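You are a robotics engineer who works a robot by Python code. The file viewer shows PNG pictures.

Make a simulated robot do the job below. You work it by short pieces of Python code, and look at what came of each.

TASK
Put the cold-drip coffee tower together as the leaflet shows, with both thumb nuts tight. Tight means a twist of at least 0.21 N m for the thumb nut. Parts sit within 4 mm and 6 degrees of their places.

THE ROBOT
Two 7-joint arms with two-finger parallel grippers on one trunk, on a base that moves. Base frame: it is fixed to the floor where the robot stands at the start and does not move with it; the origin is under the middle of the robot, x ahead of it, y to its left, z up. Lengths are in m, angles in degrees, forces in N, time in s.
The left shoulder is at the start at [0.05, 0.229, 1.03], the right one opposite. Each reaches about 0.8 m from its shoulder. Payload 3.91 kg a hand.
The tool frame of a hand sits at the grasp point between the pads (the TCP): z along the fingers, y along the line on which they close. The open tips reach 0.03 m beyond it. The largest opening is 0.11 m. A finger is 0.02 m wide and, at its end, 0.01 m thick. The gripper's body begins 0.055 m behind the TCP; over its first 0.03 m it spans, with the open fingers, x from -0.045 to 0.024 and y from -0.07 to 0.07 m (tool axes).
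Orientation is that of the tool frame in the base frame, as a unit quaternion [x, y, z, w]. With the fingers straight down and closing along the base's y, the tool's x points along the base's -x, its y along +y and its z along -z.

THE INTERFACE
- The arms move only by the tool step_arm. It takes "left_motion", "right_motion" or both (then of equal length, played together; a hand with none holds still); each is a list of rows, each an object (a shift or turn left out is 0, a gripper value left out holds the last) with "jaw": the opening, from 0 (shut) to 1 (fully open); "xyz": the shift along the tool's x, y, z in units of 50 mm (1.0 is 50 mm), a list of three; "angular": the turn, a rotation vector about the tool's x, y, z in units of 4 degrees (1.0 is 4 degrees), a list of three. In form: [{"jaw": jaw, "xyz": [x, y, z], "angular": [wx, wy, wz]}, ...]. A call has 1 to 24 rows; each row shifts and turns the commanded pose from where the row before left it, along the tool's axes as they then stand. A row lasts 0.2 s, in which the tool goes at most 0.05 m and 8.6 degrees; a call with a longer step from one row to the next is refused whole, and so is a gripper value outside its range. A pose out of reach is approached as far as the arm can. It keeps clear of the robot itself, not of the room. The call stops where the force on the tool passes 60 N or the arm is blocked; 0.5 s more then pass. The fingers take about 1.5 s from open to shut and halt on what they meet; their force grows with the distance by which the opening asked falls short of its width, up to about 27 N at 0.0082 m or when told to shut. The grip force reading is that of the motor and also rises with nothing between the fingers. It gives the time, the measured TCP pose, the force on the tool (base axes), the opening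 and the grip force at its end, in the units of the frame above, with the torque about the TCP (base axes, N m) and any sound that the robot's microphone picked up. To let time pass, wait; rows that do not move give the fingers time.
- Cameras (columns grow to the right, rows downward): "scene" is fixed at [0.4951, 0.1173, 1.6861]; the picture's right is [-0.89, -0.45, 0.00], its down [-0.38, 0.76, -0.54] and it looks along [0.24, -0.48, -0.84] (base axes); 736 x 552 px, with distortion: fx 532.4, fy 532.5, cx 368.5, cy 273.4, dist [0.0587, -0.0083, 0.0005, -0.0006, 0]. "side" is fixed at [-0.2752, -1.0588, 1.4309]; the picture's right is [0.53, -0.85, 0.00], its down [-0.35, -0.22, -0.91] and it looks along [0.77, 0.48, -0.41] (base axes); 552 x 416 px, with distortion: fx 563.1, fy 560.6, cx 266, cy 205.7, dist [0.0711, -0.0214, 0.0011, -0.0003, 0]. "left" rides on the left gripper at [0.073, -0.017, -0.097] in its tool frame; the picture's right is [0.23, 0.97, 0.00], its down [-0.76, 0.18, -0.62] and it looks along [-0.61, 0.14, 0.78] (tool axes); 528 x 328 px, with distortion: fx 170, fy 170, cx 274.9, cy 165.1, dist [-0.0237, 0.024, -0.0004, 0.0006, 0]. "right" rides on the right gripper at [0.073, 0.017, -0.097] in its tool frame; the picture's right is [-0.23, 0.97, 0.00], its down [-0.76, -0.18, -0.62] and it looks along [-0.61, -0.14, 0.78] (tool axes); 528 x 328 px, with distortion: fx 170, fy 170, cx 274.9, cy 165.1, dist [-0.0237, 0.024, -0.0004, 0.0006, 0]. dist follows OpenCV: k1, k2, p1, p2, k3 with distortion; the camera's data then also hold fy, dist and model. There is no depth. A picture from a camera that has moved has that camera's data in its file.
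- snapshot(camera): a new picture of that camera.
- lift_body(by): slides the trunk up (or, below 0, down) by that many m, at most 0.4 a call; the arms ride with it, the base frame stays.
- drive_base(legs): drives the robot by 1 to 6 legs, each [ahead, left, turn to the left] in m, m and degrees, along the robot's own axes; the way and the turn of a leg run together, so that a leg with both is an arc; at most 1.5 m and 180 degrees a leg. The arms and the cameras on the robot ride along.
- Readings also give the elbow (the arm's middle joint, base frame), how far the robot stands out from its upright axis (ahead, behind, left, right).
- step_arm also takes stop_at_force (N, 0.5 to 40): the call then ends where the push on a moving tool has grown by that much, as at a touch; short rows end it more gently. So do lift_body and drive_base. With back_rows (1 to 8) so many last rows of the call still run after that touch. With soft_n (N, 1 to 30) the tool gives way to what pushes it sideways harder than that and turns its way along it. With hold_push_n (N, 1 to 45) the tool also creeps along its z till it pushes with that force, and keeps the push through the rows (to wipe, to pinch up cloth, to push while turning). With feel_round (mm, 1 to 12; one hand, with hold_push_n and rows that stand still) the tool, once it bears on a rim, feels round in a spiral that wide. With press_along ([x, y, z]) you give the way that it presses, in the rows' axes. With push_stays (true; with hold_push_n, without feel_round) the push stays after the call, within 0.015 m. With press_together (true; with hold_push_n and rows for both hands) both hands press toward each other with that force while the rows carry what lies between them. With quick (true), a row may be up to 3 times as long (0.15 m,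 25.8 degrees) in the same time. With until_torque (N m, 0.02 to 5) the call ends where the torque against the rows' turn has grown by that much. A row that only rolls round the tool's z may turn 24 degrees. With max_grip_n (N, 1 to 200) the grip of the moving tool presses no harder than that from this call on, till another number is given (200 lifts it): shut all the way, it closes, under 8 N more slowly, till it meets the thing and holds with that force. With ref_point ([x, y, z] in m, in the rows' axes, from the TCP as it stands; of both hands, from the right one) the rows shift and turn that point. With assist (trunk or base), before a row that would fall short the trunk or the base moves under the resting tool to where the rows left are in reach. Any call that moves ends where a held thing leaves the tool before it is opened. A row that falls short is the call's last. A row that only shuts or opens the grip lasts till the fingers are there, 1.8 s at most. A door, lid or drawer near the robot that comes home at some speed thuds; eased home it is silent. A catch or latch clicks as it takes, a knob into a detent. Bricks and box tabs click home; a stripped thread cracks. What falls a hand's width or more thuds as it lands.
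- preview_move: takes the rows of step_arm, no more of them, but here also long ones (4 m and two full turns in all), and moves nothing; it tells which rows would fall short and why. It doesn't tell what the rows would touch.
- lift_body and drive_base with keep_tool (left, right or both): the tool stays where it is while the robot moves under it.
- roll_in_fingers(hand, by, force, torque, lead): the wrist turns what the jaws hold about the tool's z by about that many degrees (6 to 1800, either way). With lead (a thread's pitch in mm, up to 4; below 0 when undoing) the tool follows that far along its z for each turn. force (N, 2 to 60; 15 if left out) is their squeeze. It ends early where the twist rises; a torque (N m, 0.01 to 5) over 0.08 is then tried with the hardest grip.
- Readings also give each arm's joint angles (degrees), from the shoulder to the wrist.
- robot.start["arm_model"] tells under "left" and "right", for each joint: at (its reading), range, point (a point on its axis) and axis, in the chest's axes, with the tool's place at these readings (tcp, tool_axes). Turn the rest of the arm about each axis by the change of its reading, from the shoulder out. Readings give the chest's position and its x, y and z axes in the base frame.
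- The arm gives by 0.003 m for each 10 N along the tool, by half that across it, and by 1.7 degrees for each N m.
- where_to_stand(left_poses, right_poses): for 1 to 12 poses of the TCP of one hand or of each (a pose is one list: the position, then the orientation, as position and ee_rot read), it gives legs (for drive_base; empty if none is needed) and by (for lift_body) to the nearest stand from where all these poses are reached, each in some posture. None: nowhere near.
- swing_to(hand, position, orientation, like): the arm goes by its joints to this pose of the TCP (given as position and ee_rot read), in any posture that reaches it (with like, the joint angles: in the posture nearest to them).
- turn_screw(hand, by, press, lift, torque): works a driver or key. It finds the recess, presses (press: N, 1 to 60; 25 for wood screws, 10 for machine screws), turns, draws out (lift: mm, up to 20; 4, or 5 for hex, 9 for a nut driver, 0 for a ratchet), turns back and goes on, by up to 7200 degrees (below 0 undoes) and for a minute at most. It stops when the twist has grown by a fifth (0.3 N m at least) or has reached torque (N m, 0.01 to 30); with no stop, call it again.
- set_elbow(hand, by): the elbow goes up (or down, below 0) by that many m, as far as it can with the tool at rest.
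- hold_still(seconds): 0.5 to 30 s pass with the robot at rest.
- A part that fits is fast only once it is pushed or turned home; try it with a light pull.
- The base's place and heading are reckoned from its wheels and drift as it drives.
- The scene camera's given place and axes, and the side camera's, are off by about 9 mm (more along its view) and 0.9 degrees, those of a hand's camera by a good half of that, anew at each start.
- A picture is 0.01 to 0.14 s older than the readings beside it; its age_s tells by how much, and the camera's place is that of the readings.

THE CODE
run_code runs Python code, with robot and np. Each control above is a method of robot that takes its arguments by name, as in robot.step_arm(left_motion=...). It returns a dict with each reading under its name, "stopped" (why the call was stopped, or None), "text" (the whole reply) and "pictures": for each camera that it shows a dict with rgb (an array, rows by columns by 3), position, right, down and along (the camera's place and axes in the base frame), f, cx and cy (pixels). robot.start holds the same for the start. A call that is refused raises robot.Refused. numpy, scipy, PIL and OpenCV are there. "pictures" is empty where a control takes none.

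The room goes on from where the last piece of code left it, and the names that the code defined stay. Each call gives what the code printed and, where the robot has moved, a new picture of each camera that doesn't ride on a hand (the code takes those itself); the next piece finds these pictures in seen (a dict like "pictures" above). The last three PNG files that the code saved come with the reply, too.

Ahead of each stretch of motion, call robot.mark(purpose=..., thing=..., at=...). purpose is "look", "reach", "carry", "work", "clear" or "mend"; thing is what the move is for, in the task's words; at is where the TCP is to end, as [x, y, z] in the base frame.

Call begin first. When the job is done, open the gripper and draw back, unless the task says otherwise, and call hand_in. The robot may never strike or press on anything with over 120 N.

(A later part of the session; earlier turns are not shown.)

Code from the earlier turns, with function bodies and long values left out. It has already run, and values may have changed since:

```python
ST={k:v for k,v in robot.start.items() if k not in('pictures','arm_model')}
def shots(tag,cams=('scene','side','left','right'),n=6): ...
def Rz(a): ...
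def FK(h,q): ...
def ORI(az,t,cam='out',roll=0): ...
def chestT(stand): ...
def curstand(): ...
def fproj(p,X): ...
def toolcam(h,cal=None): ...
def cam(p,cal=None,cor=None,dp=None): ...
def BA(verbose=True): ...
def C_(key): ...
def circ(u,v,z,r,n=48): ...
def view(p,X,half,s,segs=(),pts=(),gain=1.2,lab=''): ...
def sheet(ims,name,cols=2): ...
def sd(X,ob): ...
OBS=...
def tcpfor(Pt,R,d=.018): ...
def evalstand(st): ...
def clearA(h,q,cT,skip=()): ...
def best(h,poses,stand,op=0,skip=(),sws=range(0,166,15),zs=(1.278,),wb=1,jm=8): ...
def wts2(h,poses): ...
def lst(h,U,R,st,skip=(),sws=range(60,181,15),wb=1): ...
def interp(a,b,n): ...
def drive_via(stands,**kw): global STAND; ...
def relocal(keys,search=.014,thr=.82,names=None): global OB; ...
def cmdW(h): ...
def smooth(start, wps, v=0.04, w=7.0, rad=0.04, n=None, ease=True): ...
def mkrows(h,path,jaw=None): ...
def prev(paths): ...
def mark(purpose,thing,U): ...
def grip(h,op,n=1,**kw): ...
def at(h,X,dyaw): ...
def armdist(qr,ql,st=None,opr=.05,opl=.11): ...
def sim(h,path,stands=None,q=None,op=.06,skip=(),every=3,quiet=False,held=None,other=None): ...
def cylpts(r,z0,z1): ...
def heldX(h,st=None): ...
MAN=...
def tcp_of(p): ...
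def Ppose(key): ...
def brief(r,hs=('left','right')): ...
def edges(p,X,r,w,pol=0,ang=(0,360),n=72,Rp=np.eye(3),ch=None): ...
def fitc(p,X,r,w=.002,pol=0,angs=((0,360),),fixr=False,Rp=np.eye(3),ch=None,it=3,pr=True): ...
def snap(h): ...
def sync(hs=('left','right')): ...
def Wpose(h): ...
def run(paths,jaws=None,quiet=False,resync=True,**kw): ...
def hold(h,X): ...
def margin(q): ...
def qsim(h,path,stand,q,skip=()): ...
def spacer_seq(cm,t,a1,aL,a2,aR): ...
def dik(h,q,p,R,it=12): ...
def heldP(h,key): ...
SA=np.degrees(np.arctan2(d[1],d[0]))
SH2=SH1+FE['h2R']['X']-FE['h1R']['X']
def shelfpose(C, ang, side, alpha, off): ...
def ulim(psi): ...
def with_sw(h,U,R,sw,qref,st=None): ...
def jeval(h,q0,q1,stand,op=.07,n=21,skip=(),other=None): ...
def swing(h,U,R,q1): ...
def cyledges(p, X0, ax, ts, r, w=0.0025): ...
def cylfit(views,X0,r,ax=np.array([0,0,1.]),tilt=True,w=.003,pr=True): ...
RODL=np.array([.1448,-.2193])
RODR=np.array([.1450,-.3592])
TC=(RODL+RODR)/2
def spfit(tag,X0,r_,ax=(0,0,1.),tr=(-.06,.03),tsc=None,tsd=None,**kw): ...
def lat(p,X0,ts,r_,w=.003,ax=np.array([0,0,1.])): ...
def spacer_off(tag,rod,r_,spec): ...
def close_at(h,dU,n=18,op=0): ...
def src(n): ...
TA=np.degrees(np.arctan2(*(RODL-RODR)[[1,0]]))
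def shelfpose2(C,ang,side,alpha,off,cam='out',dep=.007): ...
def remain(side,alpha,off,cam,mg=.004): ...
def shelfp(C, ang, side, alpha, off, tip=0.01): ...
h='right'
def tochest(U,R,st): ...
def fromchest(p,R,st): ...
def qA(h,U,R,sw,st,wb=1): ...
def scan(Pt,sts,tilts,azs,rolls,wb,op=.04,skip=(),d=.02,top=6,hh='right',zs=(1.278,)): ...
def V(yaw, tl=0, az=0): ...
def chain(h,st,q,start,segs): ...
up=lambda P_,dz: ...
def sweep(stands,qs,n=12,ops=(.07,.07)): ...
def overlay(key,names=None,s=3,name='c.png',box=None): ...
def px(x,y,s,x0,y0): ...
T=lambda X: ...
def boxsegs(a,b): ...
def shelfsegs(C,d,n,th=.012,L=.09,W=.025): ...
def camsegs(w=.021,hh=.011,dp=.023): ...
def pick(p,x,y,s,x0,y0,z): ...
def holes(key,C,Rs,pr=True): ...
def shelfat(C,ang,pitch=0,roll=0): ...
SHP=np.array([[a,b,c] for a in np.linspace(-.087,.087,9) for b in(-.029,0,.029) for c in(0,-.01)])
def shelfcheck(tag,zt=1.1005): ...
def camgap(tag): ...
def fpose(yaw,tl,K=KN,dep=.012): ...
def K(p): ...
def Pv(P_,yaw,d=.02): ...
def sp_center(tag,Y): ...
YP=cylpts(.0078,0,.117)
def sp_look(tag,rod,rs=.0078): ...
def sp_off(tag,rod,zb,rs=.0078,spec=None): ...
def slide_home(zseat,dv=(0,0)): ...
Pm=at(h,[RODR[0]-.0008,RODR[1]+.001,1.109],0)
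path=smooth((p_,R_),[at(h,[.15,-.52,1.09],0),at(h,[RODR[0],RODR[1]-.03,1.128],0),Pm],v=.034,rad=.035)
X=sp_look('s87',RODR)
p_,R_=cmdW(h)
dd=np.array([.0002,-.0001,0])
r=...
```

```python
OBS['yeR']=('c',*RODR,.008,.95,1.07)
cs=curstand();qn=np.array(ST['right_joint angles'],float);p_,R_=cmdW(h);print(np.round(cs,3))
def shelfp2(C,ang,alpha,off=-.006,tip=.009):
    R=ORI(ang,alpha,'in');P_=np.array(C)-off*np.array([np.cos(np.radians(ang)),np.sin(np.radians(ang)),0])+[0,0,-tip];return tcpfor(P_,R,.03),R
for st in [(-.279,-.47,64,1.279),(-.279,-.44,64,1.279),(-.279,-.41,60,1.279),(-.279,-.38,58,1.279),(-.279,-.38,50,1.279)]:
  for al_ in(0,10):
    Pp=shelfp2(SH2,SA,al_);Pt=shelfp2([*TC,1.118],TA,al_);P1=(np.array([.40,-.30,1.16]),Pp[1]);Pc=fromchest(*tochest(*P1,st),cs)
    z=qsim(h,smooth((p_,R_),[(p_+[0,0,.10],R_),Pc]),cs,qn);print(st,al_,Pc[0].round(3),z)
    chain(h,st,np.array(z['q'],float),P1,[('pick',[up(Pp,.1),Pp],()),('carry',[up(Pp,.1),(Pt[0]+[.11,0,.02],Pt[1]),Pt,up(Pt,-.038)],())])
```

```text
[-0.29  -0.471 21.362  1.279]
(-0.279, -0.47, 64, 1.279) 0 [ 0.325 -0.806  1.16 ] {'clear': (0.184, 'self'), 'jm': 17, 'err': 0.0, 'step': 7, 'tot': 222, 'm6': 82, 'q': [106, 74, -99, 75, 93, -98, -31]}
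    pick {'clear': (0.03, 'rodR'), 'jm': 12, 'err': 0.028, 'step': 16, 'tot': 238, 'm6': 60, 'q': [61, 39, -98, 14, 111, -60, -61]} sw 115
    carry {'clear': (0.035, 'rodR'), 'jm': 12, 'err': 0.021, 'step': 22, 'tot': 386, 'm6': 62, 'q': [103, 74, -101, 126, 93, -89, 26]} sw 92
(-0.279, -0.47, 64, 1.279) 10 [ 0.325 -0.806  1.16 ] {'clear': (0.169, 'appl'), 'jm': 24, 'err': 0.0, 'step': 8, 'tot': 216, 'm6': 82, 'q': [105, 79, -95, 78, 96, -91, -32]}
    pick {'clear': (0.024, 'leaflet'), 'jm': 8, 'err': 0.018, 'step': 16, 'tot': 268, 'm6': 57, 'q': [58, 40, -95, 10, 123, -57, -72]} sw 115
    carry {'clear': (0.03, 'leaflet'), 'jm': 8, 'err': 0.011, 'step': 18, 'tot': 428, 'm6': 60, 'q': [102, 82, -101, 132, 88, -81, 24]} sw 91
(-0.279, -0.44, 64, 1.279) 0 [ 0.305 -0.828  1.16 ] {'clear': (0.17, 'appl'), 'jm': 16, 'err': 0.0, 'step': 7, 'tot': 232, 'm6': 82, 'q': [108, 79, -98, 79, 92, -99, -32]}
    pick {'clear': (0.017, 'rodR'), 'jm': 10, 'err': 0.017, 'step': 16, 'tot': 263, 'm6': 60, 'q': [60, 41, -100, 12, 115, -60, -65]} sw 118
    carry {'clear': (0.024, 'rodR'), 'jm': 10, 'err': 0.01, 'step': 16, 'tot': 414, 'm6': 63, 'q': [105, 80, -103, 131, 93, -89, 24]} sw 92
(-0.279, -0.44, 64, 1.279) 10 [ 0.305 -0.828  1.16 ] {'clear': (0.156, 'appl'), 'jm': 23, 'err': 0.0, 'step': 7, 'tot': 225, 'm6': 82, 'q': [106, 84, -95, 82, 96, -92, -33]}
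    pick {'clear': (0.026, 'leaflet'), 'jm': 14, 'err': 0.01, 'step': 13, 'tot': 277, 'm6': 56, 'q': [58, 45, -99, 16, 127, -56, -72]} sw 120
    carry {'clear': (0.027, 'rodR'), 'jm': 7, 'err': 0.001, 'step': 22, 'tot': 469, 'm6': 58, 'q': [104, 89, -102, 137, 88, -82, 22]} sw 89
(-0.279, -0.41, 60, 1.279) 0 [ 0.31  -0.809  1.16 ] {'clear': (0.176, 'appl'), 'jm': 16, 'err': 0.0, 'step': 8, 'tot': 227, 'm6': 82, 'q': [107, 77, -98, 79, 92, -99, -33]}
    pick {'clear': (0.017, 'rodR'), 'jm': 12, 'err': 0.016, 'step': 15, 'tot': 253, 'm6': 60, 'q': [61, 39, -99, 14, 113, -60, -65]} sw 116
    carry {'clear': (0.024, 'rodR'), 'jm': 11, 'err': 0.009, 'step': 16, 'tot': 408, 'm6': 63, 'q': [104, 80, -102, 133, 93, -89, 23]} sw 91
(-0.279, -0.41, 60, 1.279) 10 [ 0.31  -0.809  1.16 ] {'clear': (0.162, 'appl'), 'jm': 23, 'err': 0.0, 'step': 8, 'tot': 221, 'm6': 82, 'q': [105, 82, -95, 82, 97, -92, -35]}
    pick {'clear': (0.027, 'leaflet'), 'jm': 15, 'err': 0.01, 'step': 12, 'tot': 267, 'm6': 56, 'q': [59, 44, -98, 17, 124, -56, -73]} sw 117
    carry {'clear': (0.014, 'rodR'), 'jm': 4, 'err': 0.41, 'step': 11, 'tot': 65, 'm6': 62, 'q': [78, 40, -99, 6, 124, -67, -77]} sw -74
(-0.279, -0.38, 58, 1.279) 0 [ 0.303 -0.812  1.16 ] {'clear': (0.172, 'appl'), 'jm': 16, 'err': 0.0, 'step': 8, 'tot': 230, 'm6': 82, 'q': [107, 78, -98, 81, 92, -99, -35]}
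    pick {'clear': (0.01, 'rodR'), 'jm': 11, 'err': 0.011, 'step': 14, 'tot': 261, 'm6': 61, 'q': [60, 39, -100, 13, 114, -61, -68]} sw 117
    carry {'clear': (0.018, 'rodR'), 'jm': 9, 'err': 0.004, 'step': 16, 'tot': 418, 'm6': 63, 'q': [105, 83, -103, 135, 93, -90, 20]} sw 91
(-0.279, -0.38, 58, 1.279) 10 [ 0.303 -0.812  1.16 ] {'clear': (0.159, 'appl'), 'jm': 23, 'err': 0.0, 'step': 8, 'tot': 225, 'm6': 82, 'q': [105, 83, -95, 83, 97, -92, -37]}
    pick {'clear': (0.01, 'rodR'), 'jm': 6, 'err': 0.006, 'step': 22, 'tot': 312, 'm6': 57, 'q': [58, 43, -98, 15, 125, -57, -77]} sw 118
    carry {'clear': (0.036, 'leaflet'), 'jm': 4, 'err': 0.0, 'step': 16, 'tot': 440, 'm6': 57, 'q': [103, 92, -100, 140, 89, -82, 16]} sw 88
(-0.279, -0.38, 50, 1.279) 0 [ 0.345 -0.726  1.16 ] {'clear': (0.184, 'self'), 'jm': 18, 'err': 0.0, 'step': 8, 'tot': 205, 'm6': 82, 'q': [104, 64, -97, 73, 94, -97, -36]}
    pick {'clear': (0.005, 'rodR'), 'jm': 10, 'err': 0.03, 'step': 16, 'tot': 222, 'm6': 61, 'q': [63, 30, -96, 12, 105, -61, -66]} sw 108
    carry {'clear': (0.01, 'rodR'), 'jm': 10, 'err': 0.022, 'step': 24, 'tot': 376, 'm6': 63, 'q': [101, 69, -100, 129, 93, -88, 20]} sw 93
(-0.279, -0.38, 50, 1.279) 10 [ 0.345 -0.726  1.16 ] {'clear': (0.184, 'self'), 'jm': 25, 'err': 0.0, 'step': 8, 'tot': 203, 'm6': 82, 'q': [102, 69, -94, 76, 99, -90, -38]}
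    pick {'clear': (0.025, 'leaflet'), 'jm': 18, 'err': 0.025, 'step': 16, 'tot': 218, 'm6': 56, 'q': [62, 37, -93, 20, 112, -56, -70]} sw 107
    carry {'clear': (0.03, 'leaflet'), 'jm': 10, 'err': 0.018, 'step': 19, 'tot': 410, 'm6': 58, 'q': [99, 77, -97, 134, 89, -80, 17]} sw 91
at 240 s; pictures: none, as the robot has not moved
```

```python
f=FK(h,qn);print({k:(v.round(3) if hasattr(v,'round') else v) for k,v in f.items() if k in('S','E','W','p')},np.linalg.norm(f['E']-f['S']),np.linalg.norm(f['W']-f['E']),np.linalg.norm(f['W']-f['p']))
Pp=shelfp2(SH2,SA,0,off=.01);Pt=shelfp2([*TC,1.118],TA,0,off=.01)
for ps in(64,72,80,88):
  for vc in(-.54,-.49,-.44,-.39):
    st=(round(ulim(ps)-.004,3),vc,ps);cT=chestT((*st,1.279));S_=cT[0]+cT[1]@f['S']
    print(st,S_[:2].round(2),[best(h,[Pp],st,wb=-1,sws=range(90,181,10),zs=(z,),skip=('sh2',))[::1] for z in(1.279,1.21)],'T',best(h,[Pt],st,wb=-1,sws=range(60,181,10),zs=(1.279,))[3:])
```

```text
{'p': array([ 0.445, -0.051, -0.217]), 'S': array([ 0.05 , -0.229,  0.   ]), 'E': array([ 0.343, -0.329,  0.022]), 'W': array([ 0.444, -0.05 , -0.027])} 0.3106444913401813 0.30066592756745814 0.18999999999999997
(np.float64(-0.277), -0.54, 64) [-0.05 -0.6 ] [(-1,), (-1,)] T (100, [[118, 62, -114, 116, 102, -86, 25]])
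(np.float64(-0.277), -0.49, 64) [-0.05 -0.55] [(-1,), (-1,)] T (90, [[105, 73, -97, 125, 98, -94, 26]])
(np.float64(-0.277), -0.44, 64) [-0.05 -0.5 ] [(-1,), (0.036, 'leaflet', 1.21, 140, [[79, 50, -133, 32, 135, -59, -60]])] T (90, [[125, 82, -115, 133, 100, -94, 24]])
(np.float64(-0.277), -0.39, 64) [-0.05 -0.45] [(-1,), (0.042, 'leaflet', 1.21, 140, [[84, 59, -137, 44, 132, -54, -60]])] T ()
(np.float64(-0.268), -0.54, 72) [-0.03 -0.56] [(-1,), (-1,)] T (100, [[137, 72, -133, 124, 102, -85, 28]])
(np.float64(-0.268), -0.49, 72) [-0.03 -0.51] [(-1,), (0.032, 'leaflet', 1.21, 140, [[79, 57, -133, 36, 134, -57, -56]])] T (90, [[143, 84, -133, 132, 99, -94, 28]])
(np.float64(-0.268), -0.44, 72) [-0.03 -0.46] [(0.054, 'leaflet', 1.279, 150, [[64, 56, -131, 28, 145, -51, -66]]), (0.038, 'leaflet', 1.21, 140, [[86, 66, -139, 48, 130, -52, -55]])] T ()
(np.float64(-0.268), -0.39, 72) [-0.03 -0.41] [(0.062, 'leaflet', 1.279, 150, [[67, 64, -132, 40, 142, -46, -66]]), (0.034, 'leaflet', 1.21, 130, [[79, 77, -124, 55, 117, -53, -53]])] T ()
(np.float64(-0.253), -0.54, 80) [-0.02 -0.53] [(-1,), (0.029, 'leaflet', 1.21, 140, [[80, 64, -134, 40, 133, -55, -52]])] T (80, [[27, 85, -13, 131, 96, -103, 34]])
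(np.float64(-0.253), -0.49, 80) [-0.02 -0.48] [(0.052, 'leaflet', 1.279, 150, [[63, 63, -129, 35, 143, -48, -61]]), (0.026, 'leaflet', 1.21, 130, [[76, 76, -121, 52, 118, -54, -48]])] T ()
(np.float64(-0.253), -0.44, 80) [-0.02 -0.43] [(0.06, 'leaflet', 1.279, 150, [[65, 71, -129, 45, 140, -43, -61]]), (0.032, 'leaflet', 1.21, 130, [[77, 84, -122, 59, 115, -52, -48]])] T ()
(np.float64(-0.253), -0.39, 80) [-0.02 -0.38] [(0.061, 'wall', 1.279, 150, [[60, 78, -124, 52, 137, -40, -63]]), (0.025, 'leaflet', 1.21, 120, [[-48, 84, 11, 64, 103, -56, -49]])] T ()
(np.float64(-0.234), -0.54, 88) [-0.  -0.5] [(0.05, 'leaflet', 1.279, 150, [[60, 69, -125, 39, 142, -46, -56]]), (0.025, 'leaflet', 1.21, 130, [[71, 82, -115, 55, 117, -53, -44]])] T ()
(np.float64(-0.234), -0.49, 88) [-0.   -0.45] [(0.059, 'leaflet', 1.279, 150, [[58, 78, -122, 50, 138, -41, -56]]), (0.03, 'leaflet', 1.21, 130, [[-50, 89, 5, 63, 114, -51, -44]])] T ()
(np.float64(-0.234), -0.44, 88) [-0.  -0.4] [(0.06, 'wall', 1.279, 150, [[40, 84, -104, 56, 135, -38, -58]]), (-0.006, 'leaflet', 1.21, 100, [[-51, 69, 33, 68, 85, -66, -43]])] T ()
(np.float64(-0.234), -0.39, 88) [-0.   -0.35] [(0.062, 'wall', 1.279, 160, [[50, 88, -123, 60, 147, -33, -68]]), (-0.006, 'leaflet', 1.21, 90, [[-53, 58, 44, 72, 76, -72, -48]])] T ()
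at 240 s; pictures: none, as the robot has not moved
```

```python
for st in [(-.268,-.41,72,1.279),(-.268,-.38,72,1.279),(-.258,-.42,78,1.279),(-.277,-.36,64,1.279)]:
  for P1u in ([.40,-.30,1.16],[.36,-.27,1.17]):
    Pp=shelfp2(SH2,SA,0,off=0.0);P1=(np.array(P1u),Pp[1]);Pc=fromchest(*tochest(*P1,st),cs)
    z=qsim(h,smooth((p_,R_),[(p_+[0,0,.11],R_),Pc]),cs,qn);print(st,Pc[0].round(3),z)
    qe=chain(h,st,np.array(z['q'],float),P1,[('pick',[up(Pp,.1),Pp],()),('back',[up(Pp,.12),P1],())])
```

```text
(-0.268, -0.41, 72, 1.279) [ 0.219 -0.918  1.16 ] {'clear': (0.125, 'appl'), 'jm': 9, 'err': 0.0, 'step': 7, 'tot': 281, 'm6': 82, 'q': [109, 98, -93, 90, 87, -106, -32]}
    pick {'clear': (0.058, 'leaflet'), 'jm': 13, 'err': 0.0, 'step': 8, 'tot': 300, 'm6': 51, 'q': [61, 61, -117, 35, 131, -51, -62]} sw 139
    back {'clear': (0.059, 'wall'), 'jm': 8, 'err': 0.0, 'step': 9, 'tot': 307, 'm6': 51, 'q': [117, 98, -100, 90, 86, -107, -32]} sw 75
(-0.268, -0.41, 72, 1.279) [ 0.217 -0.868  1.17 ] {'clear': (0.129, 'appl'), 'jm': 8, 'err': 0.0, 'step': 7, 'tot': 258, 'm6': 82, 'q': [111, 96, -94, 97, 90, -107, -23]}
    pick {'clear': (0.058, 'leaflet'), 'jm': 12, 'err': 0.0, 'step': 9, 'tot': 317, 'm6': 51, 'q': [61, 61, -117, 35, 131, -51, -62]} sw 139
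    back {'clear': (0.059, 'wall'), 'jm': 8, 'err': 0.0, 'step': 10, 'tot': 322, 'm6': 51, 'q': [118, 96, -100, 97, 89, -107, -23]} sw 76
(-0.268, -0.38, 72, 1.279) [ 0.196 -0.937  1.16 ] {'clear': (0.119, 'appl'), 'jm': 8, 'err': 0.0, 'step': 7, 'tot': 297, 'm6': 82, 'q': [108, 103, -91, 92, 87, -107, -35]}
    pick {'clear': (0.06, 'wall'), 'jm': 12, 'err': 0.0, 'step': 9, 'tot': 306, 'm6': 47, 'q': [63, 66, -122, 40, 134, -47, -63]} sw 143
    back {'clear': (0.059, 'wall'), 'jm': 7, 'err': 0.0, 'step': 9, 'tot': 311, 'm6': 48, 'q': [113, 103, -94, 92, 86, -108, -35]} sw 73
(-0.268, -0.38, 72, 1.279) [ 0.194 -0.887  1.17 ] {'clear': (0.122, 'appl'), 'jm': 7, 'err': 0.0, 'step': 7, 'tot': 274, 'm6': 82, 'q': [110, 101, -91, 100, 89, -108, -25]}
    pick {'clear': (0.06, 'wall'), 'jm': 10, 'err': 0.0, 'step': 10, 'tot': 324, 'm6': 47, 'q': [63, 66, -122, 40, 133, -47, -63]} sw 143
    back {'clear': (0.059, 'wall'), 'jm': 6, 'err': 0.0, 'step': 10, 'tot': 328, 'm6': 48, 'q': [114, 101, -95, 100, 89, -109, -25]} sw 74
(-0.258, -0.42, 78, 1.279) [ 0.173 -0.955  1.16 ] {'clear': (0.115, 'appl'), 'jm': 7, 'err': 0.0, 'step': 7, 'tot': 309, 'm6': 82, 'q': [106, 107, -88, 94, 86, -108, -32]}
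    pick {'clear': (0.059, 'wall'), 'jm': 11, 'err': 0.0, 'step': 10, 'tot': 316, 'm6': 45, 'q': [63, 70, -124, 44, 136, -45, -61]} sw 146
    back {'clear': (0.058, 'wall'), 'jm': 8, 'err': 0.0, 'step': 10, 'tot': 313, 'm6': 46, 'q': [105, 107, -87, 94, 87, -107, -32]} sw 75
(-0.258, -0.42, 78, 1.279) [ 0.176 -0.905  1.17 ] {'clear': (0.117, 'appl'), 'jm': 6, 'err': 0.0, 'step': 7, 'tot': 283, 'm6': 82, 'q': [109, 105, -89, 101, 89, -109, -22]}
    pick {'clear': (0.059, 'wall'), 'jm': 9, 'err': 0.0, 'step': 11, 'tot': 335, 'm6': 45, 'q': [63, 70, -124, 44, 136, -45, -61]} sw 146
    back {'clear': (0.059, 'wall'), 'jm': 6, 'err': 0.0, 'step': 11, 'tot': 332, 'm6': 46, 'q': [106, 105, -88, 101, 89, -109, -22]} sw 75
(-0.277, -0.36, 64, 1.279) [ 0.249 -0.886  1.16 ] {'clear': (0.137, 'appl'), 'jm': 12, 'err': 0.0, 'step': 7, 'tot': 266, 'm6': 82, 'q': [109, 92, -96, 87, 89, -103, -36]}
    pick {'clear': (0.051, 'rodR'), 'jm': 15, 'err': 0.0, 'step': 8, 'tot': 283, 'm6': 55, 'q': [60, 54, -110, 28, 124, -55, -66]} sw 131
    back {'clear': (0.06, 'wall'), 'jm': 11, 'err': 0.0, 'step': 10, 'tot': 287, 'm6': 55, 'q': [115, 92, -102, 87, 89, -104, -36]} sw 80
(-0.277, -0.36, 64, 1.279) [ 0.24  -0.836  1.17 ] {'clear': (0.14, 'appl'), 'jm': 10, 'err': 0.0, 'step': 7, 'tot': 246, 'm6': 82, 'q': [110, 90, -96, 95, 91, -105, -27]}
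    pick {'clear': (0.051, 'rodR'), 'jm': 14, 'err': 0.0, 'step': 9, 'tot': 300, 'm6': 55, 'q': [60, 54, -110, 28, 124, -55, -66]} sw 131
    back {'clear': (0.06, 'wall'), 'jm': 10, 'err': 0.0, 'step': 10, 'tot': 304, 'm6': 55, 'q': [116, 90, -101, 95, 91, -105, -27]} sw 80
at 240 s; pictures: none, as the robot has not moved
```

```python
def keepsim(h,P_,s0,s1,q,n=12,held=None,op=.06):
    sts=[tuple(np.array(s0)+(np.array(s1)-np.array(s0))*t) for t in np.linspace(0,1,n+1)[1:]]
    return sim(h,[P_]*n,stands=sts,q=np.array(q,float),quiet=True,held=held,op=op)
R3=(-.270,-.40,71,1.279)
for P1u in ([.28,-.32,1.15],[.30,-.36,1.15]):
    Pp=shelfp2(SH2,SA,0,off=0.0);P1=(np.array(P1u),V(-88))
    z=qsim(h,smooth((p_,R_),[(p_+[0,0,.10],R_),P1]),cs,qn);print(z)
    q1=keepsim(h,P1,cs,R3,z['q'])
    qe=chain(h,R3,q1,P1,[('pick',[up(Pp,.14),Pp],()),('back',[up(Pp,.12),P1],())])
    q2=keepsim(h,P1,R3,cs,qe)
    chain(h,cs,q2,P1,[('place',[shelfp2([*TC,1.118],TA,0,0),shelfp2([*TC,1.08],TA,0,0)],())])
s0=np.array(cs);print([round(ulim(s[2])-s[0],4) for s in [s0+(np.array(R3)-s0)*t for t in np.linspace(0,1,9)]])
sweep([R3],{'left':np.array(ST['left_joint angles'],float),'right':qn})
```

```text
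{'clear': (0.155, 'self'), 'jm': 22, 'err': 0.0, 'step': 11, 'tot': 173, 'm6': 82, 'q': [99, 9, -94, 53, 99, -93, -27]}
  worst arm (0.175, 'self') hand (0.098, 'rodR') held (9, '') arms 0.338 err 0.0 end [ 108  110  -91  120   93 -107  -10] sw 76
    pick {'clear': (0.059, 'leaflet'), 'jm': 11, 'err': 0.0, 'step': 11, 'tot': 374, 'm6': 51, 'q': [61, 61, -118, 34, 131, -51, -63]} sw 140
    back {'clear': (0.059, 'wall'), 'jm': 7, 'err': 0.0, 'step': 11, 'tot': 383, 'm6': 51, 'q': [112, 110, -94, 120, 92, -108, -10]} sw 75
  worst arm (0.154, 'self') hand (0.098, 'rodR') held (9, '') arms 0.338 err 0.0 end [100   9 -97  53 101 -91 -27] sw 99
    place {'clear': (0.157, 'self'), 'jm': 24, 'err': 0.0, 'step': 9, 'tot': 79, 'm6': 84, 'q': [98, 10, -99, 83, 99, -84, 2]} sw 101
{'clear': (0.169, 'self'), 'jm': 22, 'err': 0.0, 'step': 12, 'tot': 166, 'm6': 82, 'q': [99, 16, -95, 57, 98, -93, -30]}
  worst arm (0.187, 'self') hand (0.099, 'leaflet') held (9, '') arms 0.338 err 0.0 end [ 107  116  -89  118   91 -108  -19] sw 74
    pick {'clear': (0.059, 'wall'), 'jm': 10, 'err': 0.0, 'step': 11, 'tot': 373, 'm6': 51, 'q': [61, 61, -118, 34, 132, -51, -63]} sw 140
    back {'clear': (0.059, 'wall'), 'jm': 6, 'err': 0.0, 'step': 11, 'tot': 386, 'm6': 51, 'q': [108, 116, -89, 118, 91, -109, -19]} sw 74
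  worst arm (0.169, 'self') hand (0.099, 'leaflet') held (9, '') arms 0.338 err 0.0 end [ 98  16 -94  57  98 -93 -30] sw 95
    place {'clear': (0.159, 'self'), 'jm': 22, 'err': 0.0, 'step': 7, 'tot': 81, 'm6': 86, 'q': [96, 11, -96, 83, 96, -86, 3]} sw 98
[np.float64(0.0554), np.float64(0.0384), np.float64(0.0243), np.float64(0.0132), np.float64(0.0052), np.float64(0.0004), np.float64(-0.0013), np.float64(0.0002), np.float64(0.0049)]
   ((0.084, 'fridge'), 'left', np.float64(0.0), [-0.21, -0.065, 0.887])
   ((-0.032, 'fridge'), 'right', np.float64(1.0), [-0.077, 0.004, 1.062])
   ((np.float64(0.999), 'scanner'), 'b', np.float64(0.73), 0)
at 240 s; pictures: none, as the robot has not moved
```

```python
mark('clear','brass spacer (second)',p_+[0,0,.1])
grip(h,.032)
P1=(np.array([.28,-.32,1.12]),V(-88));p_,R_=cmdW(h)
path=smooth((p_,R_),[(p_+[0,0,.105],R_),(np.array([.21,-.34,1.165]),V(-108)),P1],v=.04,rad=.025)
qz=sim(h,path,op=.032,quiet=True);keepsim(h,P1,cs,R3,qz)
Pp=shelfp2(SH2,SA,0,off=0.0)
mark('reach','shelf (second)',Pp[0])
r=run({h:path},{h:[None,None,None,.045,.06,.068]})
shots('s89',('right','scene','side'),n=6)
r=drive_via([(-.290,-.43,54),(-.270,-.395,71)],keep_tool='right');brief(r);print(r['text'][-300:])
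shots('s90');relocal(['s90_right','s90_left'],search=.025,thr=.75);sync();print(curstand(),cmdW(h)[0])
overlay('s90_right',s=3)
```

```text
t 240.1 stopped: None
  right F [ 0.7 -0.6  0.3] M [-0.01 -0.01  0.  ] w 0.0317 g 0.0 q [  95   22 -101   97   93  -81   44] sw 100
  worst arm (0.157, 'self') hand (0.007, 'yeR') held (9, '') arms 0.338 err 0.0 end [ 96  10 -95  55  97 -90 -26] sw 96
  worst arm (0.176, 'self') hand (0.087, 'amberT') held (9, '') arms 0.338 err 0.0 end [ 105  111  -94  121   90 -101  -11] sw 81
right at [ 0.2782 -0.3187  1.1202] track err mm [-1.8  1.3  0.2] deg [0.12 0.27 0.36]
t 242.5 stopped: None
  right F [-0.2  0.3  0.1] M [ 0.02 -0.   -0.02] w 0.068 g 0.1 q [ 95  10 -94  55  97 -90 -26] sw 95
stand 10 [-0.2677 -0.3949 69.6987  1.2762]
t 250.4 stopped: None
  left F [ 0.  -0.1 -0.4] M [ 0.01 -0.01 -0.03] w 0.0721 g 0.1 q [  66   93 -122  134 -148   45   55] sw 123
  right F [ 0.7 -0.6 -0.1] M [ 0.01 -0.03 -0.04] w 0.068 g 0.1 q [ 103  112  -92  121   91 -101  -12] sw 81
8, -0.6099, 1.2541]
trunk travel left (down, up): [-0.496, 0.007]
robot x, y, heading: [0.2738, -0.221, 46.8]
stands out: [0.298, 0.295, 0.603, 0.576]
chest position: [0.2745, -0.2193, 1.2762]
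chest axes: [[0.6855, 0.7281, 0.0002], [-0.7281, 0.6855, -0.0001], [-0.0002, -0.0001, 1.0]]
stops so far: 2
stand 10 cor mm/deg [1.07 8.03 0.89] +- [1.18 1.64 0.24] {'s90_right': (2, 0.09)}
(np.float64(-0.2660740026805165), np.float64(-0.3930767781018614), np.float64(70.61143960093906), np.float64(1.2762)) [ 0.2821 -0.3213  1.1209]
at 250 s; pictures: scene, side, c.png
```

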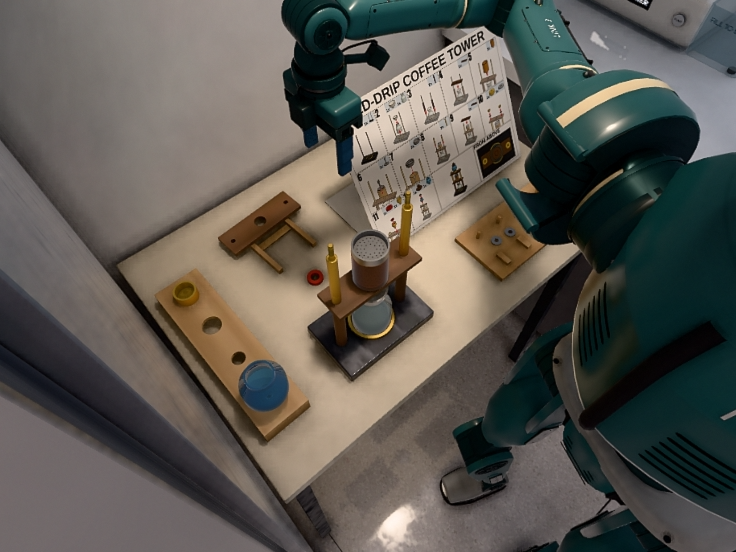

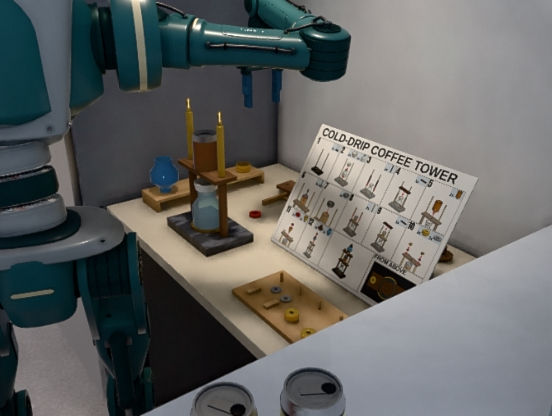

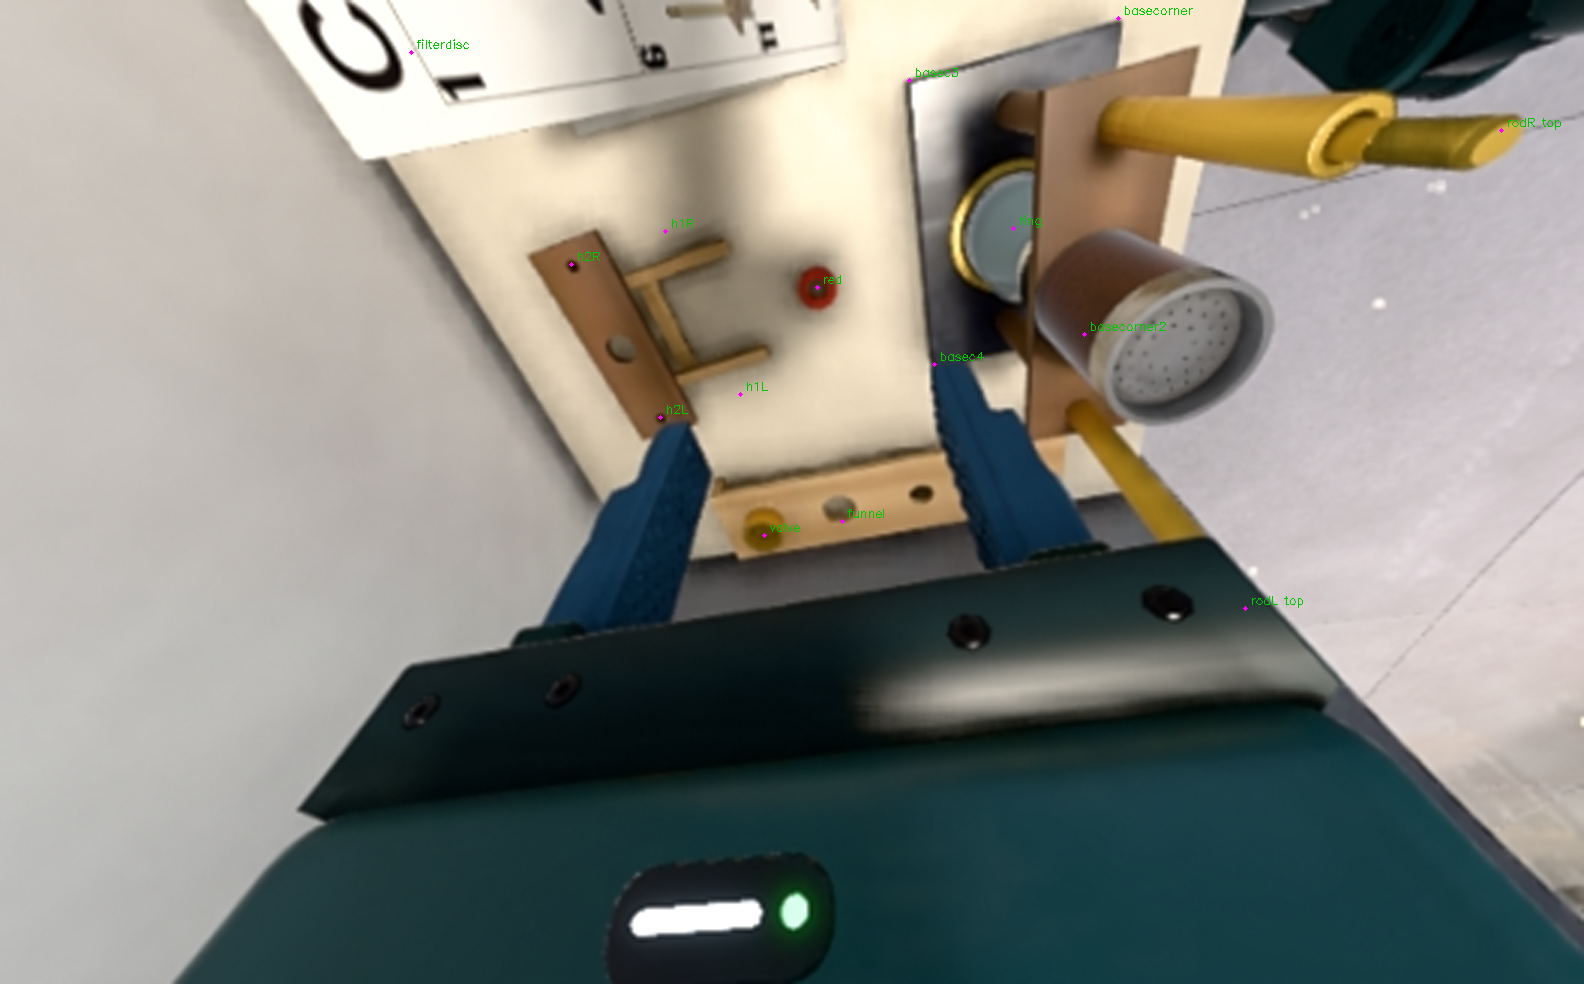

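```python
for n,(x,y) in {'h2R':(573,266),'rodR top':(1495,143),'basec3':(909,82),'h2L':(660,418)}.items(): MAN.append(('s90_right',n,px(x,y,3,0,0),.5))
relocal(['s90_right'],search=.006,thr=.75);sync();print(curstand(),cmdW(h)[0])
Pp=shelfp2(SH2,95.4,0,off=-.005)
path=smooth(cmdW(h),[up(Pp,.14),up(Pp,.045)],v=.045,rad=.06)
qq=sim(h,path,op=.068,every=3,skip=('sh2',));print(qsim(h,smooth(path[-1],[Pp],v=.01),curstand(),qq))
r=run({h:path},{h:.072})
shots('s91',('right','scene','side'),n=8);p=C_('s91_right')
Rs=ORI(95.4-180,0)@np.diag([1,-1,-1.])
H=[fitc(p,SH2+[0,0,.0008]+Rs[:,0]*t,r_,w=.003) for t,r_ in((.07,.0048),(0,.0124),(-.07,.0048))]
H=[fitc(p,a[0],r_,w=.0012) for a,r_ in zip(H,(.0048,.0124,.0048))]
print(np.linalg.norm(H[0][0]-H[2][0]).round(4),np.degrees(np.arctan2(*(H[2][0]-H[0][0])[[1,0]])).round(2))
sheet([view(p,SH2,150,3,[circ(*a[0],a[1]) for a in H],gain=1.4)],'a.png',1)
```

```text
stand 10 cor mm/deg [1.07 6.2  0.99] +- [0.85 0.67 0.12] {'s90_right': (6, 0.12)}
(np.float64(-0.26589242196630436), np.float64(-0.39566655023928987), np.float64(70.7170272060974), np.float64(1.2762)) [ 0.2822 -0.3229  1.1209]
   2 [ 0.356 -0.296  1.057] [ 100  103 -103  103   87  -87  -22] sw 91 err 0.0 (0.143, 'leaflet') (0.099, 'leaflet')  0.338
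   5 [ 0.442 -0.266  0.981] [  93   87 -114   74   96  -70  -38] sw 107 err 0.0 (0.082, 'wall') (0.042, 'leaflet')  0.338
   8 [ 0.467 -0.257  0.88 ] [  75   71 -119   52  116  -54  -52] sw 128 err 0.0 (0.06, 'wall') (0.052, 'wall')  0.338
   9 [ 0.467 -0.257  0.866] [  72   69 -119   49  119  -53  -53] sw 131 err 0.0 (0.06, 'wall') (0.052, 'wall')  0.338
  worst arm (0.059, 'wall') hand (0.042, 'leaflet') held (9, '') arms 0.338 err 0.0 end [  72   69 -119   49  119  -53  -53] sw 131
{'clear': (0.06, 'wall'), 'jm': 28, 'err': 0.0, 'step': 2, 'tot': 50, 'm6': 50, 'q': [62, 62, -116, 38, 128, -50, -60]}
right at [ 0.4671 -0.2556  0.8655] track err mm [ 0.5  1.1 -0.2] deg [ 0.29  0.1  -0.33]
t 252.8 stopped: None
  right F [ 0.7 -0.5 -0.9] M [-0.01  0.01  0.  ] w 0.0719 g 0.0 q [  70   69 -116   48  118  -54  -54] sw 129
   fit s91 right [ 0.4735 -0.3301  0.8005] r 0.0049 mad mm 0.05 72
   fit s91 right [ 0.4668 -0.2604  0.8005] r 0.0124 mad mm 0.1 72
   fit s91 right [ 0.46   -0.1907  0.8005] r 0.0046 mad mm 0.07 72
   fit s91 right [ 0.4735 -0.3301  0.8005] r 0.0049 mad mm 0.06 72
   fit s91 right [ 0.4668 -0.2604  0.8005] r 0.0124 mad mm 0.1 72
   fit s91 right [ 0.46   -0.1907  0.8005] r 0.0046 mad mm 0.07 72
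0.1401 95.54
at 253 s; pictures: scene, side, a.png
```

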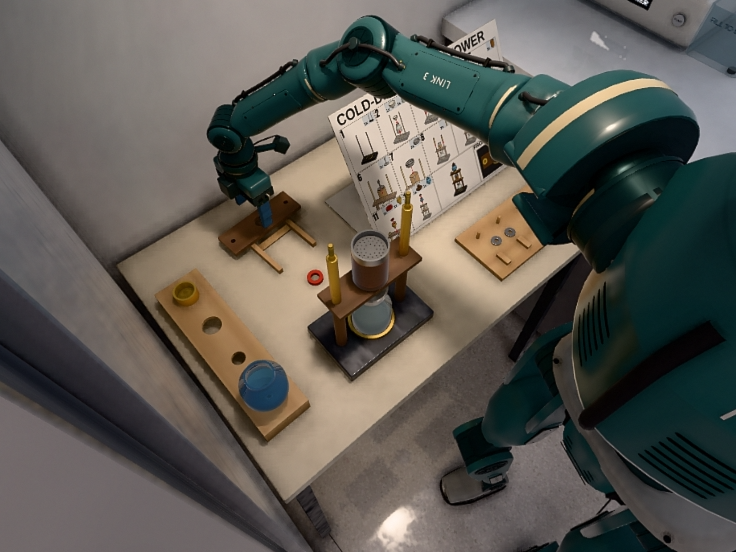

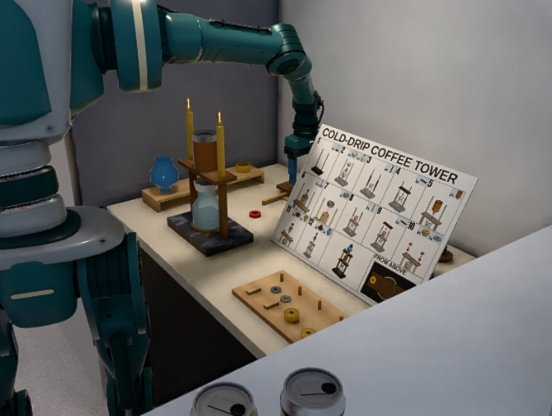

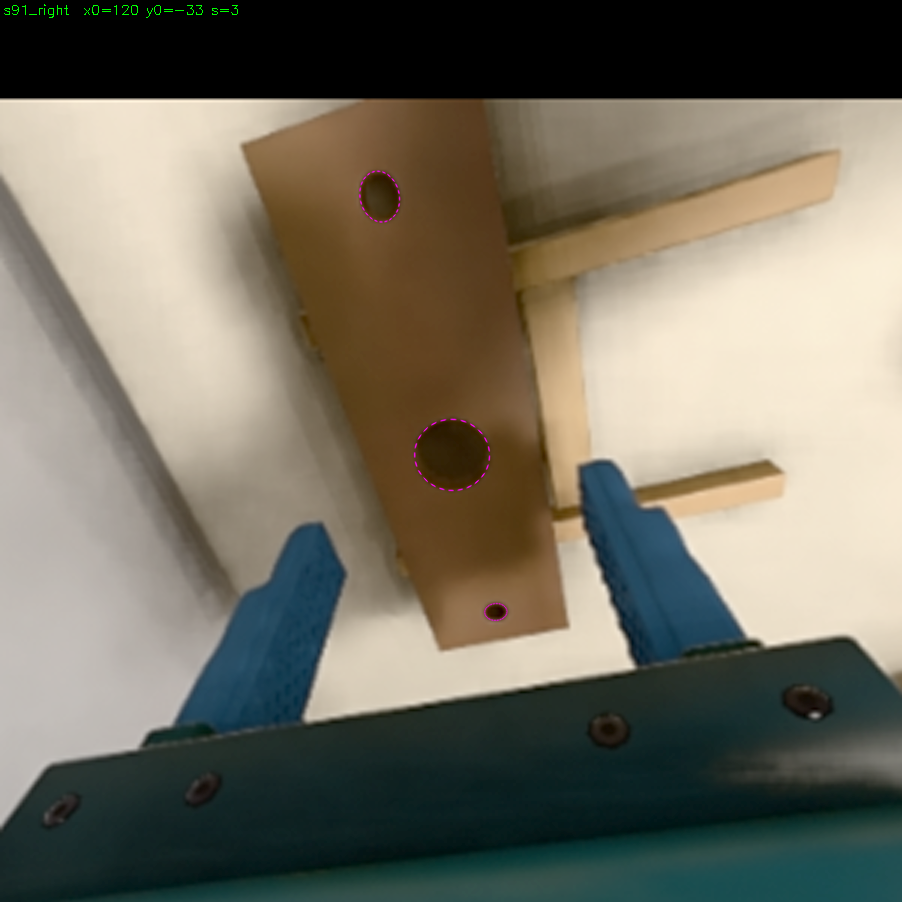

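```python
S2=np.array([.4668,-.2604,.8005]);Pp=shelfp(S2,95.54,-1,0,-.010,tip=.010)
r=run({h:smooth(cmdW(h),[up(Pp,.025),Pp],v=.015,rad=.01)})
shots('s92',('right',),n=6);U,R=Wpose(h);Rs=R@np.diag([1,-1,-1.])
H=holes('s92_right',S2,Rs,pr=False);e=[(R.T@(a[0]-U)).round(4) for a in H];print(e)
if abs(e[1][1])<.002 and not r['stopped']:
    close_at(h,np.zeros(3),n=200)
    shots('s93',('right',),n=8);U,R=Wpose(h);H=holes('s93_right',S2,Rs,pr=False);e=[(R.T@(a[0]-U)).round(4) for a in H];print(e)
    sheet([view(C_('s93_right'),S2,150,3,[circ(*a[0],a[1]) for a in H],gain=1.5)],'a.png',1)
```

```text
right at [ 0.4663 -0.2501  0.8198] track err mm [ 0.4  0.4 -0.7] deg [-0.03 -0.36  0.04]
t 254.2 stopped: None
  right F [0.1 0.1 0. ] M [-0.    0.01  0.  ] w 0.0719 g 0.1 q [  60   62 -112   37  124  -51  -59] sw 134
[array([0.0797, 0.0002, 0.0193]), array([ 0.0099, -0.0001,  0.0193]), array([-0.0601, -0.    ,  0.0193])]
t 255.5 stopped: None
  right F [ 0.4 -0.1 -0.3] M [-0.01  0.03 -0.02] w 0.0575 g 26.4 q [  60   61 -112   36  124  -52  -60] sw 134
[array([0.0802, 0.0003, 0.0205]), array([ 0.0101, -0.0001,  0.02  ]), array([-0.0603, -0.0006,  0.0196])]
at 256 s; pictures: scene, side, a.png
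```

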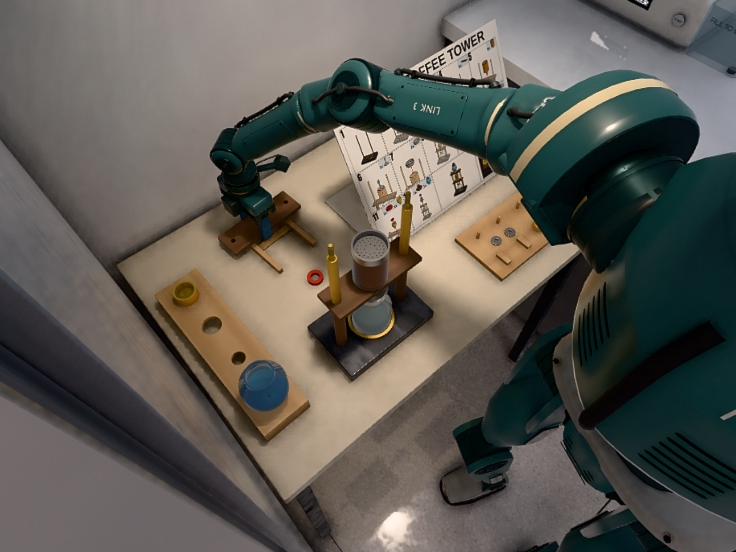

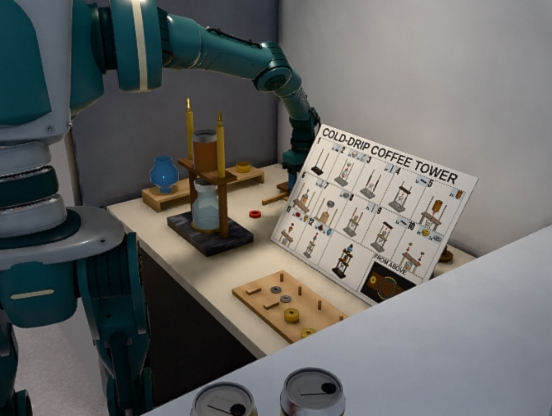

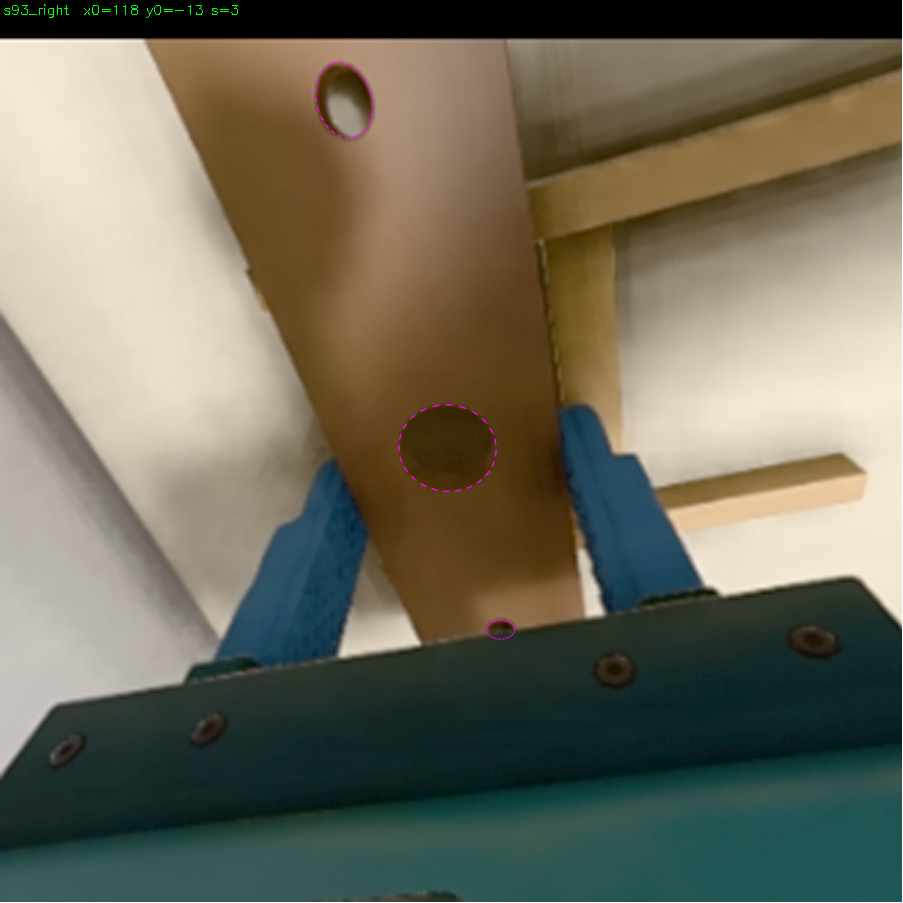

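```python
U,R=Wpose(h);hold(h,U+R@[.0100,-.0001,.0196]);OBS.pop('sh2');OBS['bat']=('b',(.35,-.32,.78),(.505,-.21,.79))
cs=curstand();qn=np.array(ST['right_joint angles'],float);p_,R_=cmdW(h)
P1=shelfat([.27,-.305,1.105],TA)
path=smooth((p_,R_),[(p_+[0,0,.11],R_),P1],v=.03,rad=.03)
qz=sim(h,path,op=.057,held=SHP@Rz(np.radians(95.5)).T,every=4,skip=('bat',))
for N2 in [(-.29,-.47,21,1.279),(-.30,-.44,18,1.279)]:
    q2=keepsim(h,P1,cs,N2,qz)
    W1=Pv([.12,-.601,.793],-128,.028);W2=Pv([.116,-.638,.793],-128,.028);N1=Pv([.088,-.694,.80],-128);N2_=Pv([.076,-.758,.80],-128);TL=Pv([*RODL,1.09],-128);TR=Pv([*RODR,1.09],-128)
    chain(h,N2,q2,P1,[('shelf',[shelfat([*TC,1.118],TA),shelfat([*TC,1.08],TA)],()),('w1',[up(TR,.07),up(W1,.25),W1],()),('L',[up(W1,.25),up(TR,.07),up(TL,.05),TL],()),
      ('n1',[up(TL,.06),up(TR,.07),up(N1,.25),N1],()),('L',[up(N1,.25),up(TR,.07),up(TL,.05),TL],()),('n2',[up(TL,.06),up(TR,.07),up(N2_,.25),N2_],()),('R',[up(N2_,.25),up(TR,.07),TR],())])
```

```text
held [ 0.01   -0.0001  0.0196]
   3 [ 0.465 -0.251  0.921] [  82   76 -116   58  107  -61  -47] sw 120 err 0.0 (0.06, 'wall') (0.054, 'wall') (0.078, 'wall') 0.338
   7 [ 0.392 -0.268  1.004] [  96   94 -111   90   90  -76  -27] sw 100 err 0.0 (0.125, 'leaflet') (0.056, 'leaflet') (0.038, 'leaflet') 0.338
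   11 [ 0.312 -0.286  1.083] [ 102  104 -100  113   88  -93  -12] sw 87 err 0.0 (0.183, 'leaflet') (0.101, 'amberT') (0.054, 'leaflet') 0.338
   14 [ 0.27  -0.295  1.125] [ 105  107  -94  122   92 -101   -4] sw 81 err 0.0 (0.194, 'leaflet') (0.082, 'amberT') (0.09, 'amberT') 0.338
  worst arm (0.06, 'wall') hand (0.026, 'table') held (0.032, 'leaflet') arms 0.338 err 0.0 end [ 105  107  -94  122   92 -101   -4] sw 81
  worst arm (0.146, 'self') hand (0.081, 'amberT') held (9, '') arms 0.338 err 0.0 end [ 96   5 -95  50  98 -90 -24] sw 97
    shelf {'clear': (0.149, 'self'), 'jm': 25, 'err': 0.0, 'step': 9, 'tot': 76, 'm6': 86, 'q': [96, 8, -96, 80, 96, -86, 2]} sw 98
    w1 {'clear': (0.132, 'table'), 'jm': 13, 'err': 0.0, 'step': 8, 'tot': 378, 'm6': 53, 'q': [68, 55, -117, 107, 59, -53, 35]} sw 110
    L {'clear': (0.125, 'self'), 'jm': 14, 'err': 0.0, 'step': 10, 'tot': 372, 'm6': 56, 'q': [97, -4, -97, 63, 100, -86, 35]} sw 100
    n1 {'clear': (0.124, 'self'), 'jm': 5, 'err': 0.0, 'step': 10, 'tot': 461, 'm6': 46, 'q': [69, 71, -125, 114, 53, -46, 29]} sw 122
    L {'clear': (0.125, 'self'), 'jm': 5, 'err': 0.0, 'step': 9, 'tot': 457, 'm6': 49, 'q': [97, -4, -98, 63, 100, -86, 35]} sw 101
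    n2 {'clear': (0.081, 'counter'), 'jm': 5, 'err': 0.0, 'step': 11, 'tot': 518, 'm6': 40, 'q': [71, 81, -129, 113, 54, -40, 19]} sw 130
    R {'clear': (0.087, 'counter'), 'jm': 5, 'err': 0.0, 'step': 9, 'tot': 443, 'm6': 44, 'q': [96, 23, -93, 97, 95, -88, 42]} sw 95
  worst arm (0.146, 'self') hand (0.081, 'amberT') held (9, '') arms 0.338 err 0.0 end [ 96   5 -95  49  97 -90 -28] sw 97
    shelf {'clear': (0.149, 'self'), 'jm': 25, 'err': 0.0, 'step': 9, 'tot': 80, 'm6': 86, 'q': [96, 10, -96, 81, 96, -86, -1]} sw 98
    w1 {'clear': (0.132, 'table'), 'jm': 17, 'err': 0.0, 'step': 7, 'tot': 369, 'm6': 52, 'q': [69, 56, -117, 104, 62, -52, 27]} sw 112
    L {'clear': (0.128, 'self'), 'jm': 17, 'err': 0.0, 'step': 9, 'tot': 360, 'm6': 55, 'q': [98, -2, -98, 65, 100, -86, 33]} sw 101
    n1 {'clear': (0.128, 'self'), 'jm': 10, 'err': 0.0, 'step': 10, 'tot': 440, 'm6': 45, 'q': [71, 71, -125, 110, 59, -45, 20]} sw 123
    L {'clear': (0.128, 'self'), 'jm': 10, 'err': 0.0, 'step': 9, 'tot': 436, 'm6': 48, 'q': [98, -3, -98, 65, 101, -86, 33]} sw 101
    n2 {'clear': (0.081, 'counter'), 'jm': 10, 'err': 0.0, 'step': 10, 'tot': 485, 'm6': 40, 'q': [73, 80, -129, 108, 61, -40, 9]} sw 129
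    R {'clear': (0.087, 'counter'), 'jm': 10, 'err': 0.0, 'step': 8, 'tot': 419, 'm6': 44, 'q': [97, 25, -95, 97, 96, -87, 38]} sw 96
at 256 s; pictures: none, as the robot has not moved
```

```python
mark('carry','shelf (second) onto the rods',shelfat([*TC,1.08],TA)[0])
pa=smooth((p_,R_),[(p_+[0,0,.10],R_)],n=6,ease=False);pa=[(p_+[0,0,z],R_) for z in(.006,.02,.038,.058,.08,.104)]
path=pa+smooth(pa[-1],[(pa[-1][0]+[-.02,-.003,.04],R_),P1],v=.03,rad=.02)[1:]
r=run({h:path})
if not r['stopped']:
    r=drive_via([(-.290,-.415,54),(-.30,-.44,18)],keep_tool='right');brief(r)
    shots('s94');relocal(['s94_right','s94_left'],search=.025,thr=.75);sync();print(curstand(),cmdW(h)[0])
    overlay('s94_right',s=3)
```

```text
right at [ 0.2698 -0.2963  1.1227] track err mm [-0.1 -1.3 -1.9] deg [ 0.15  0.11 -0.24]
t 259.4 stopped: None
  right F [ 0.   0.9 -0.8] M [ 0.   -0.01  0.  ] w 0.0575 g 26.7 q [ 107  107  -96  122   92 -101   -4] sw 80
stand 11 [-0.3012 -0.441  18.9536  1.2767]
t 267.7 stopped: None
  left F [-0.3  0.2 -0.3] M [ 0.01  0.03 -0.03] w 0.0721 g 0.0 q [  66   93 -123  134 -148   45   55] sw 124
  right F [ 0.1 -0.3 -0.4] M [-0.01 -0.01  0.01] w 0.0575 g 27.0 q [ 96   5 -94  50  97 -91 -27] sw 96
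no features
(np.float64(-0.30119382510826276), np.float64(-0.4410395701543113), np.float64(18.953647062121064), np.float64(1.2767)) [ 0.2656 -0.2862  1.1218]
at 268 s; pictures: scene, side, c.png
```

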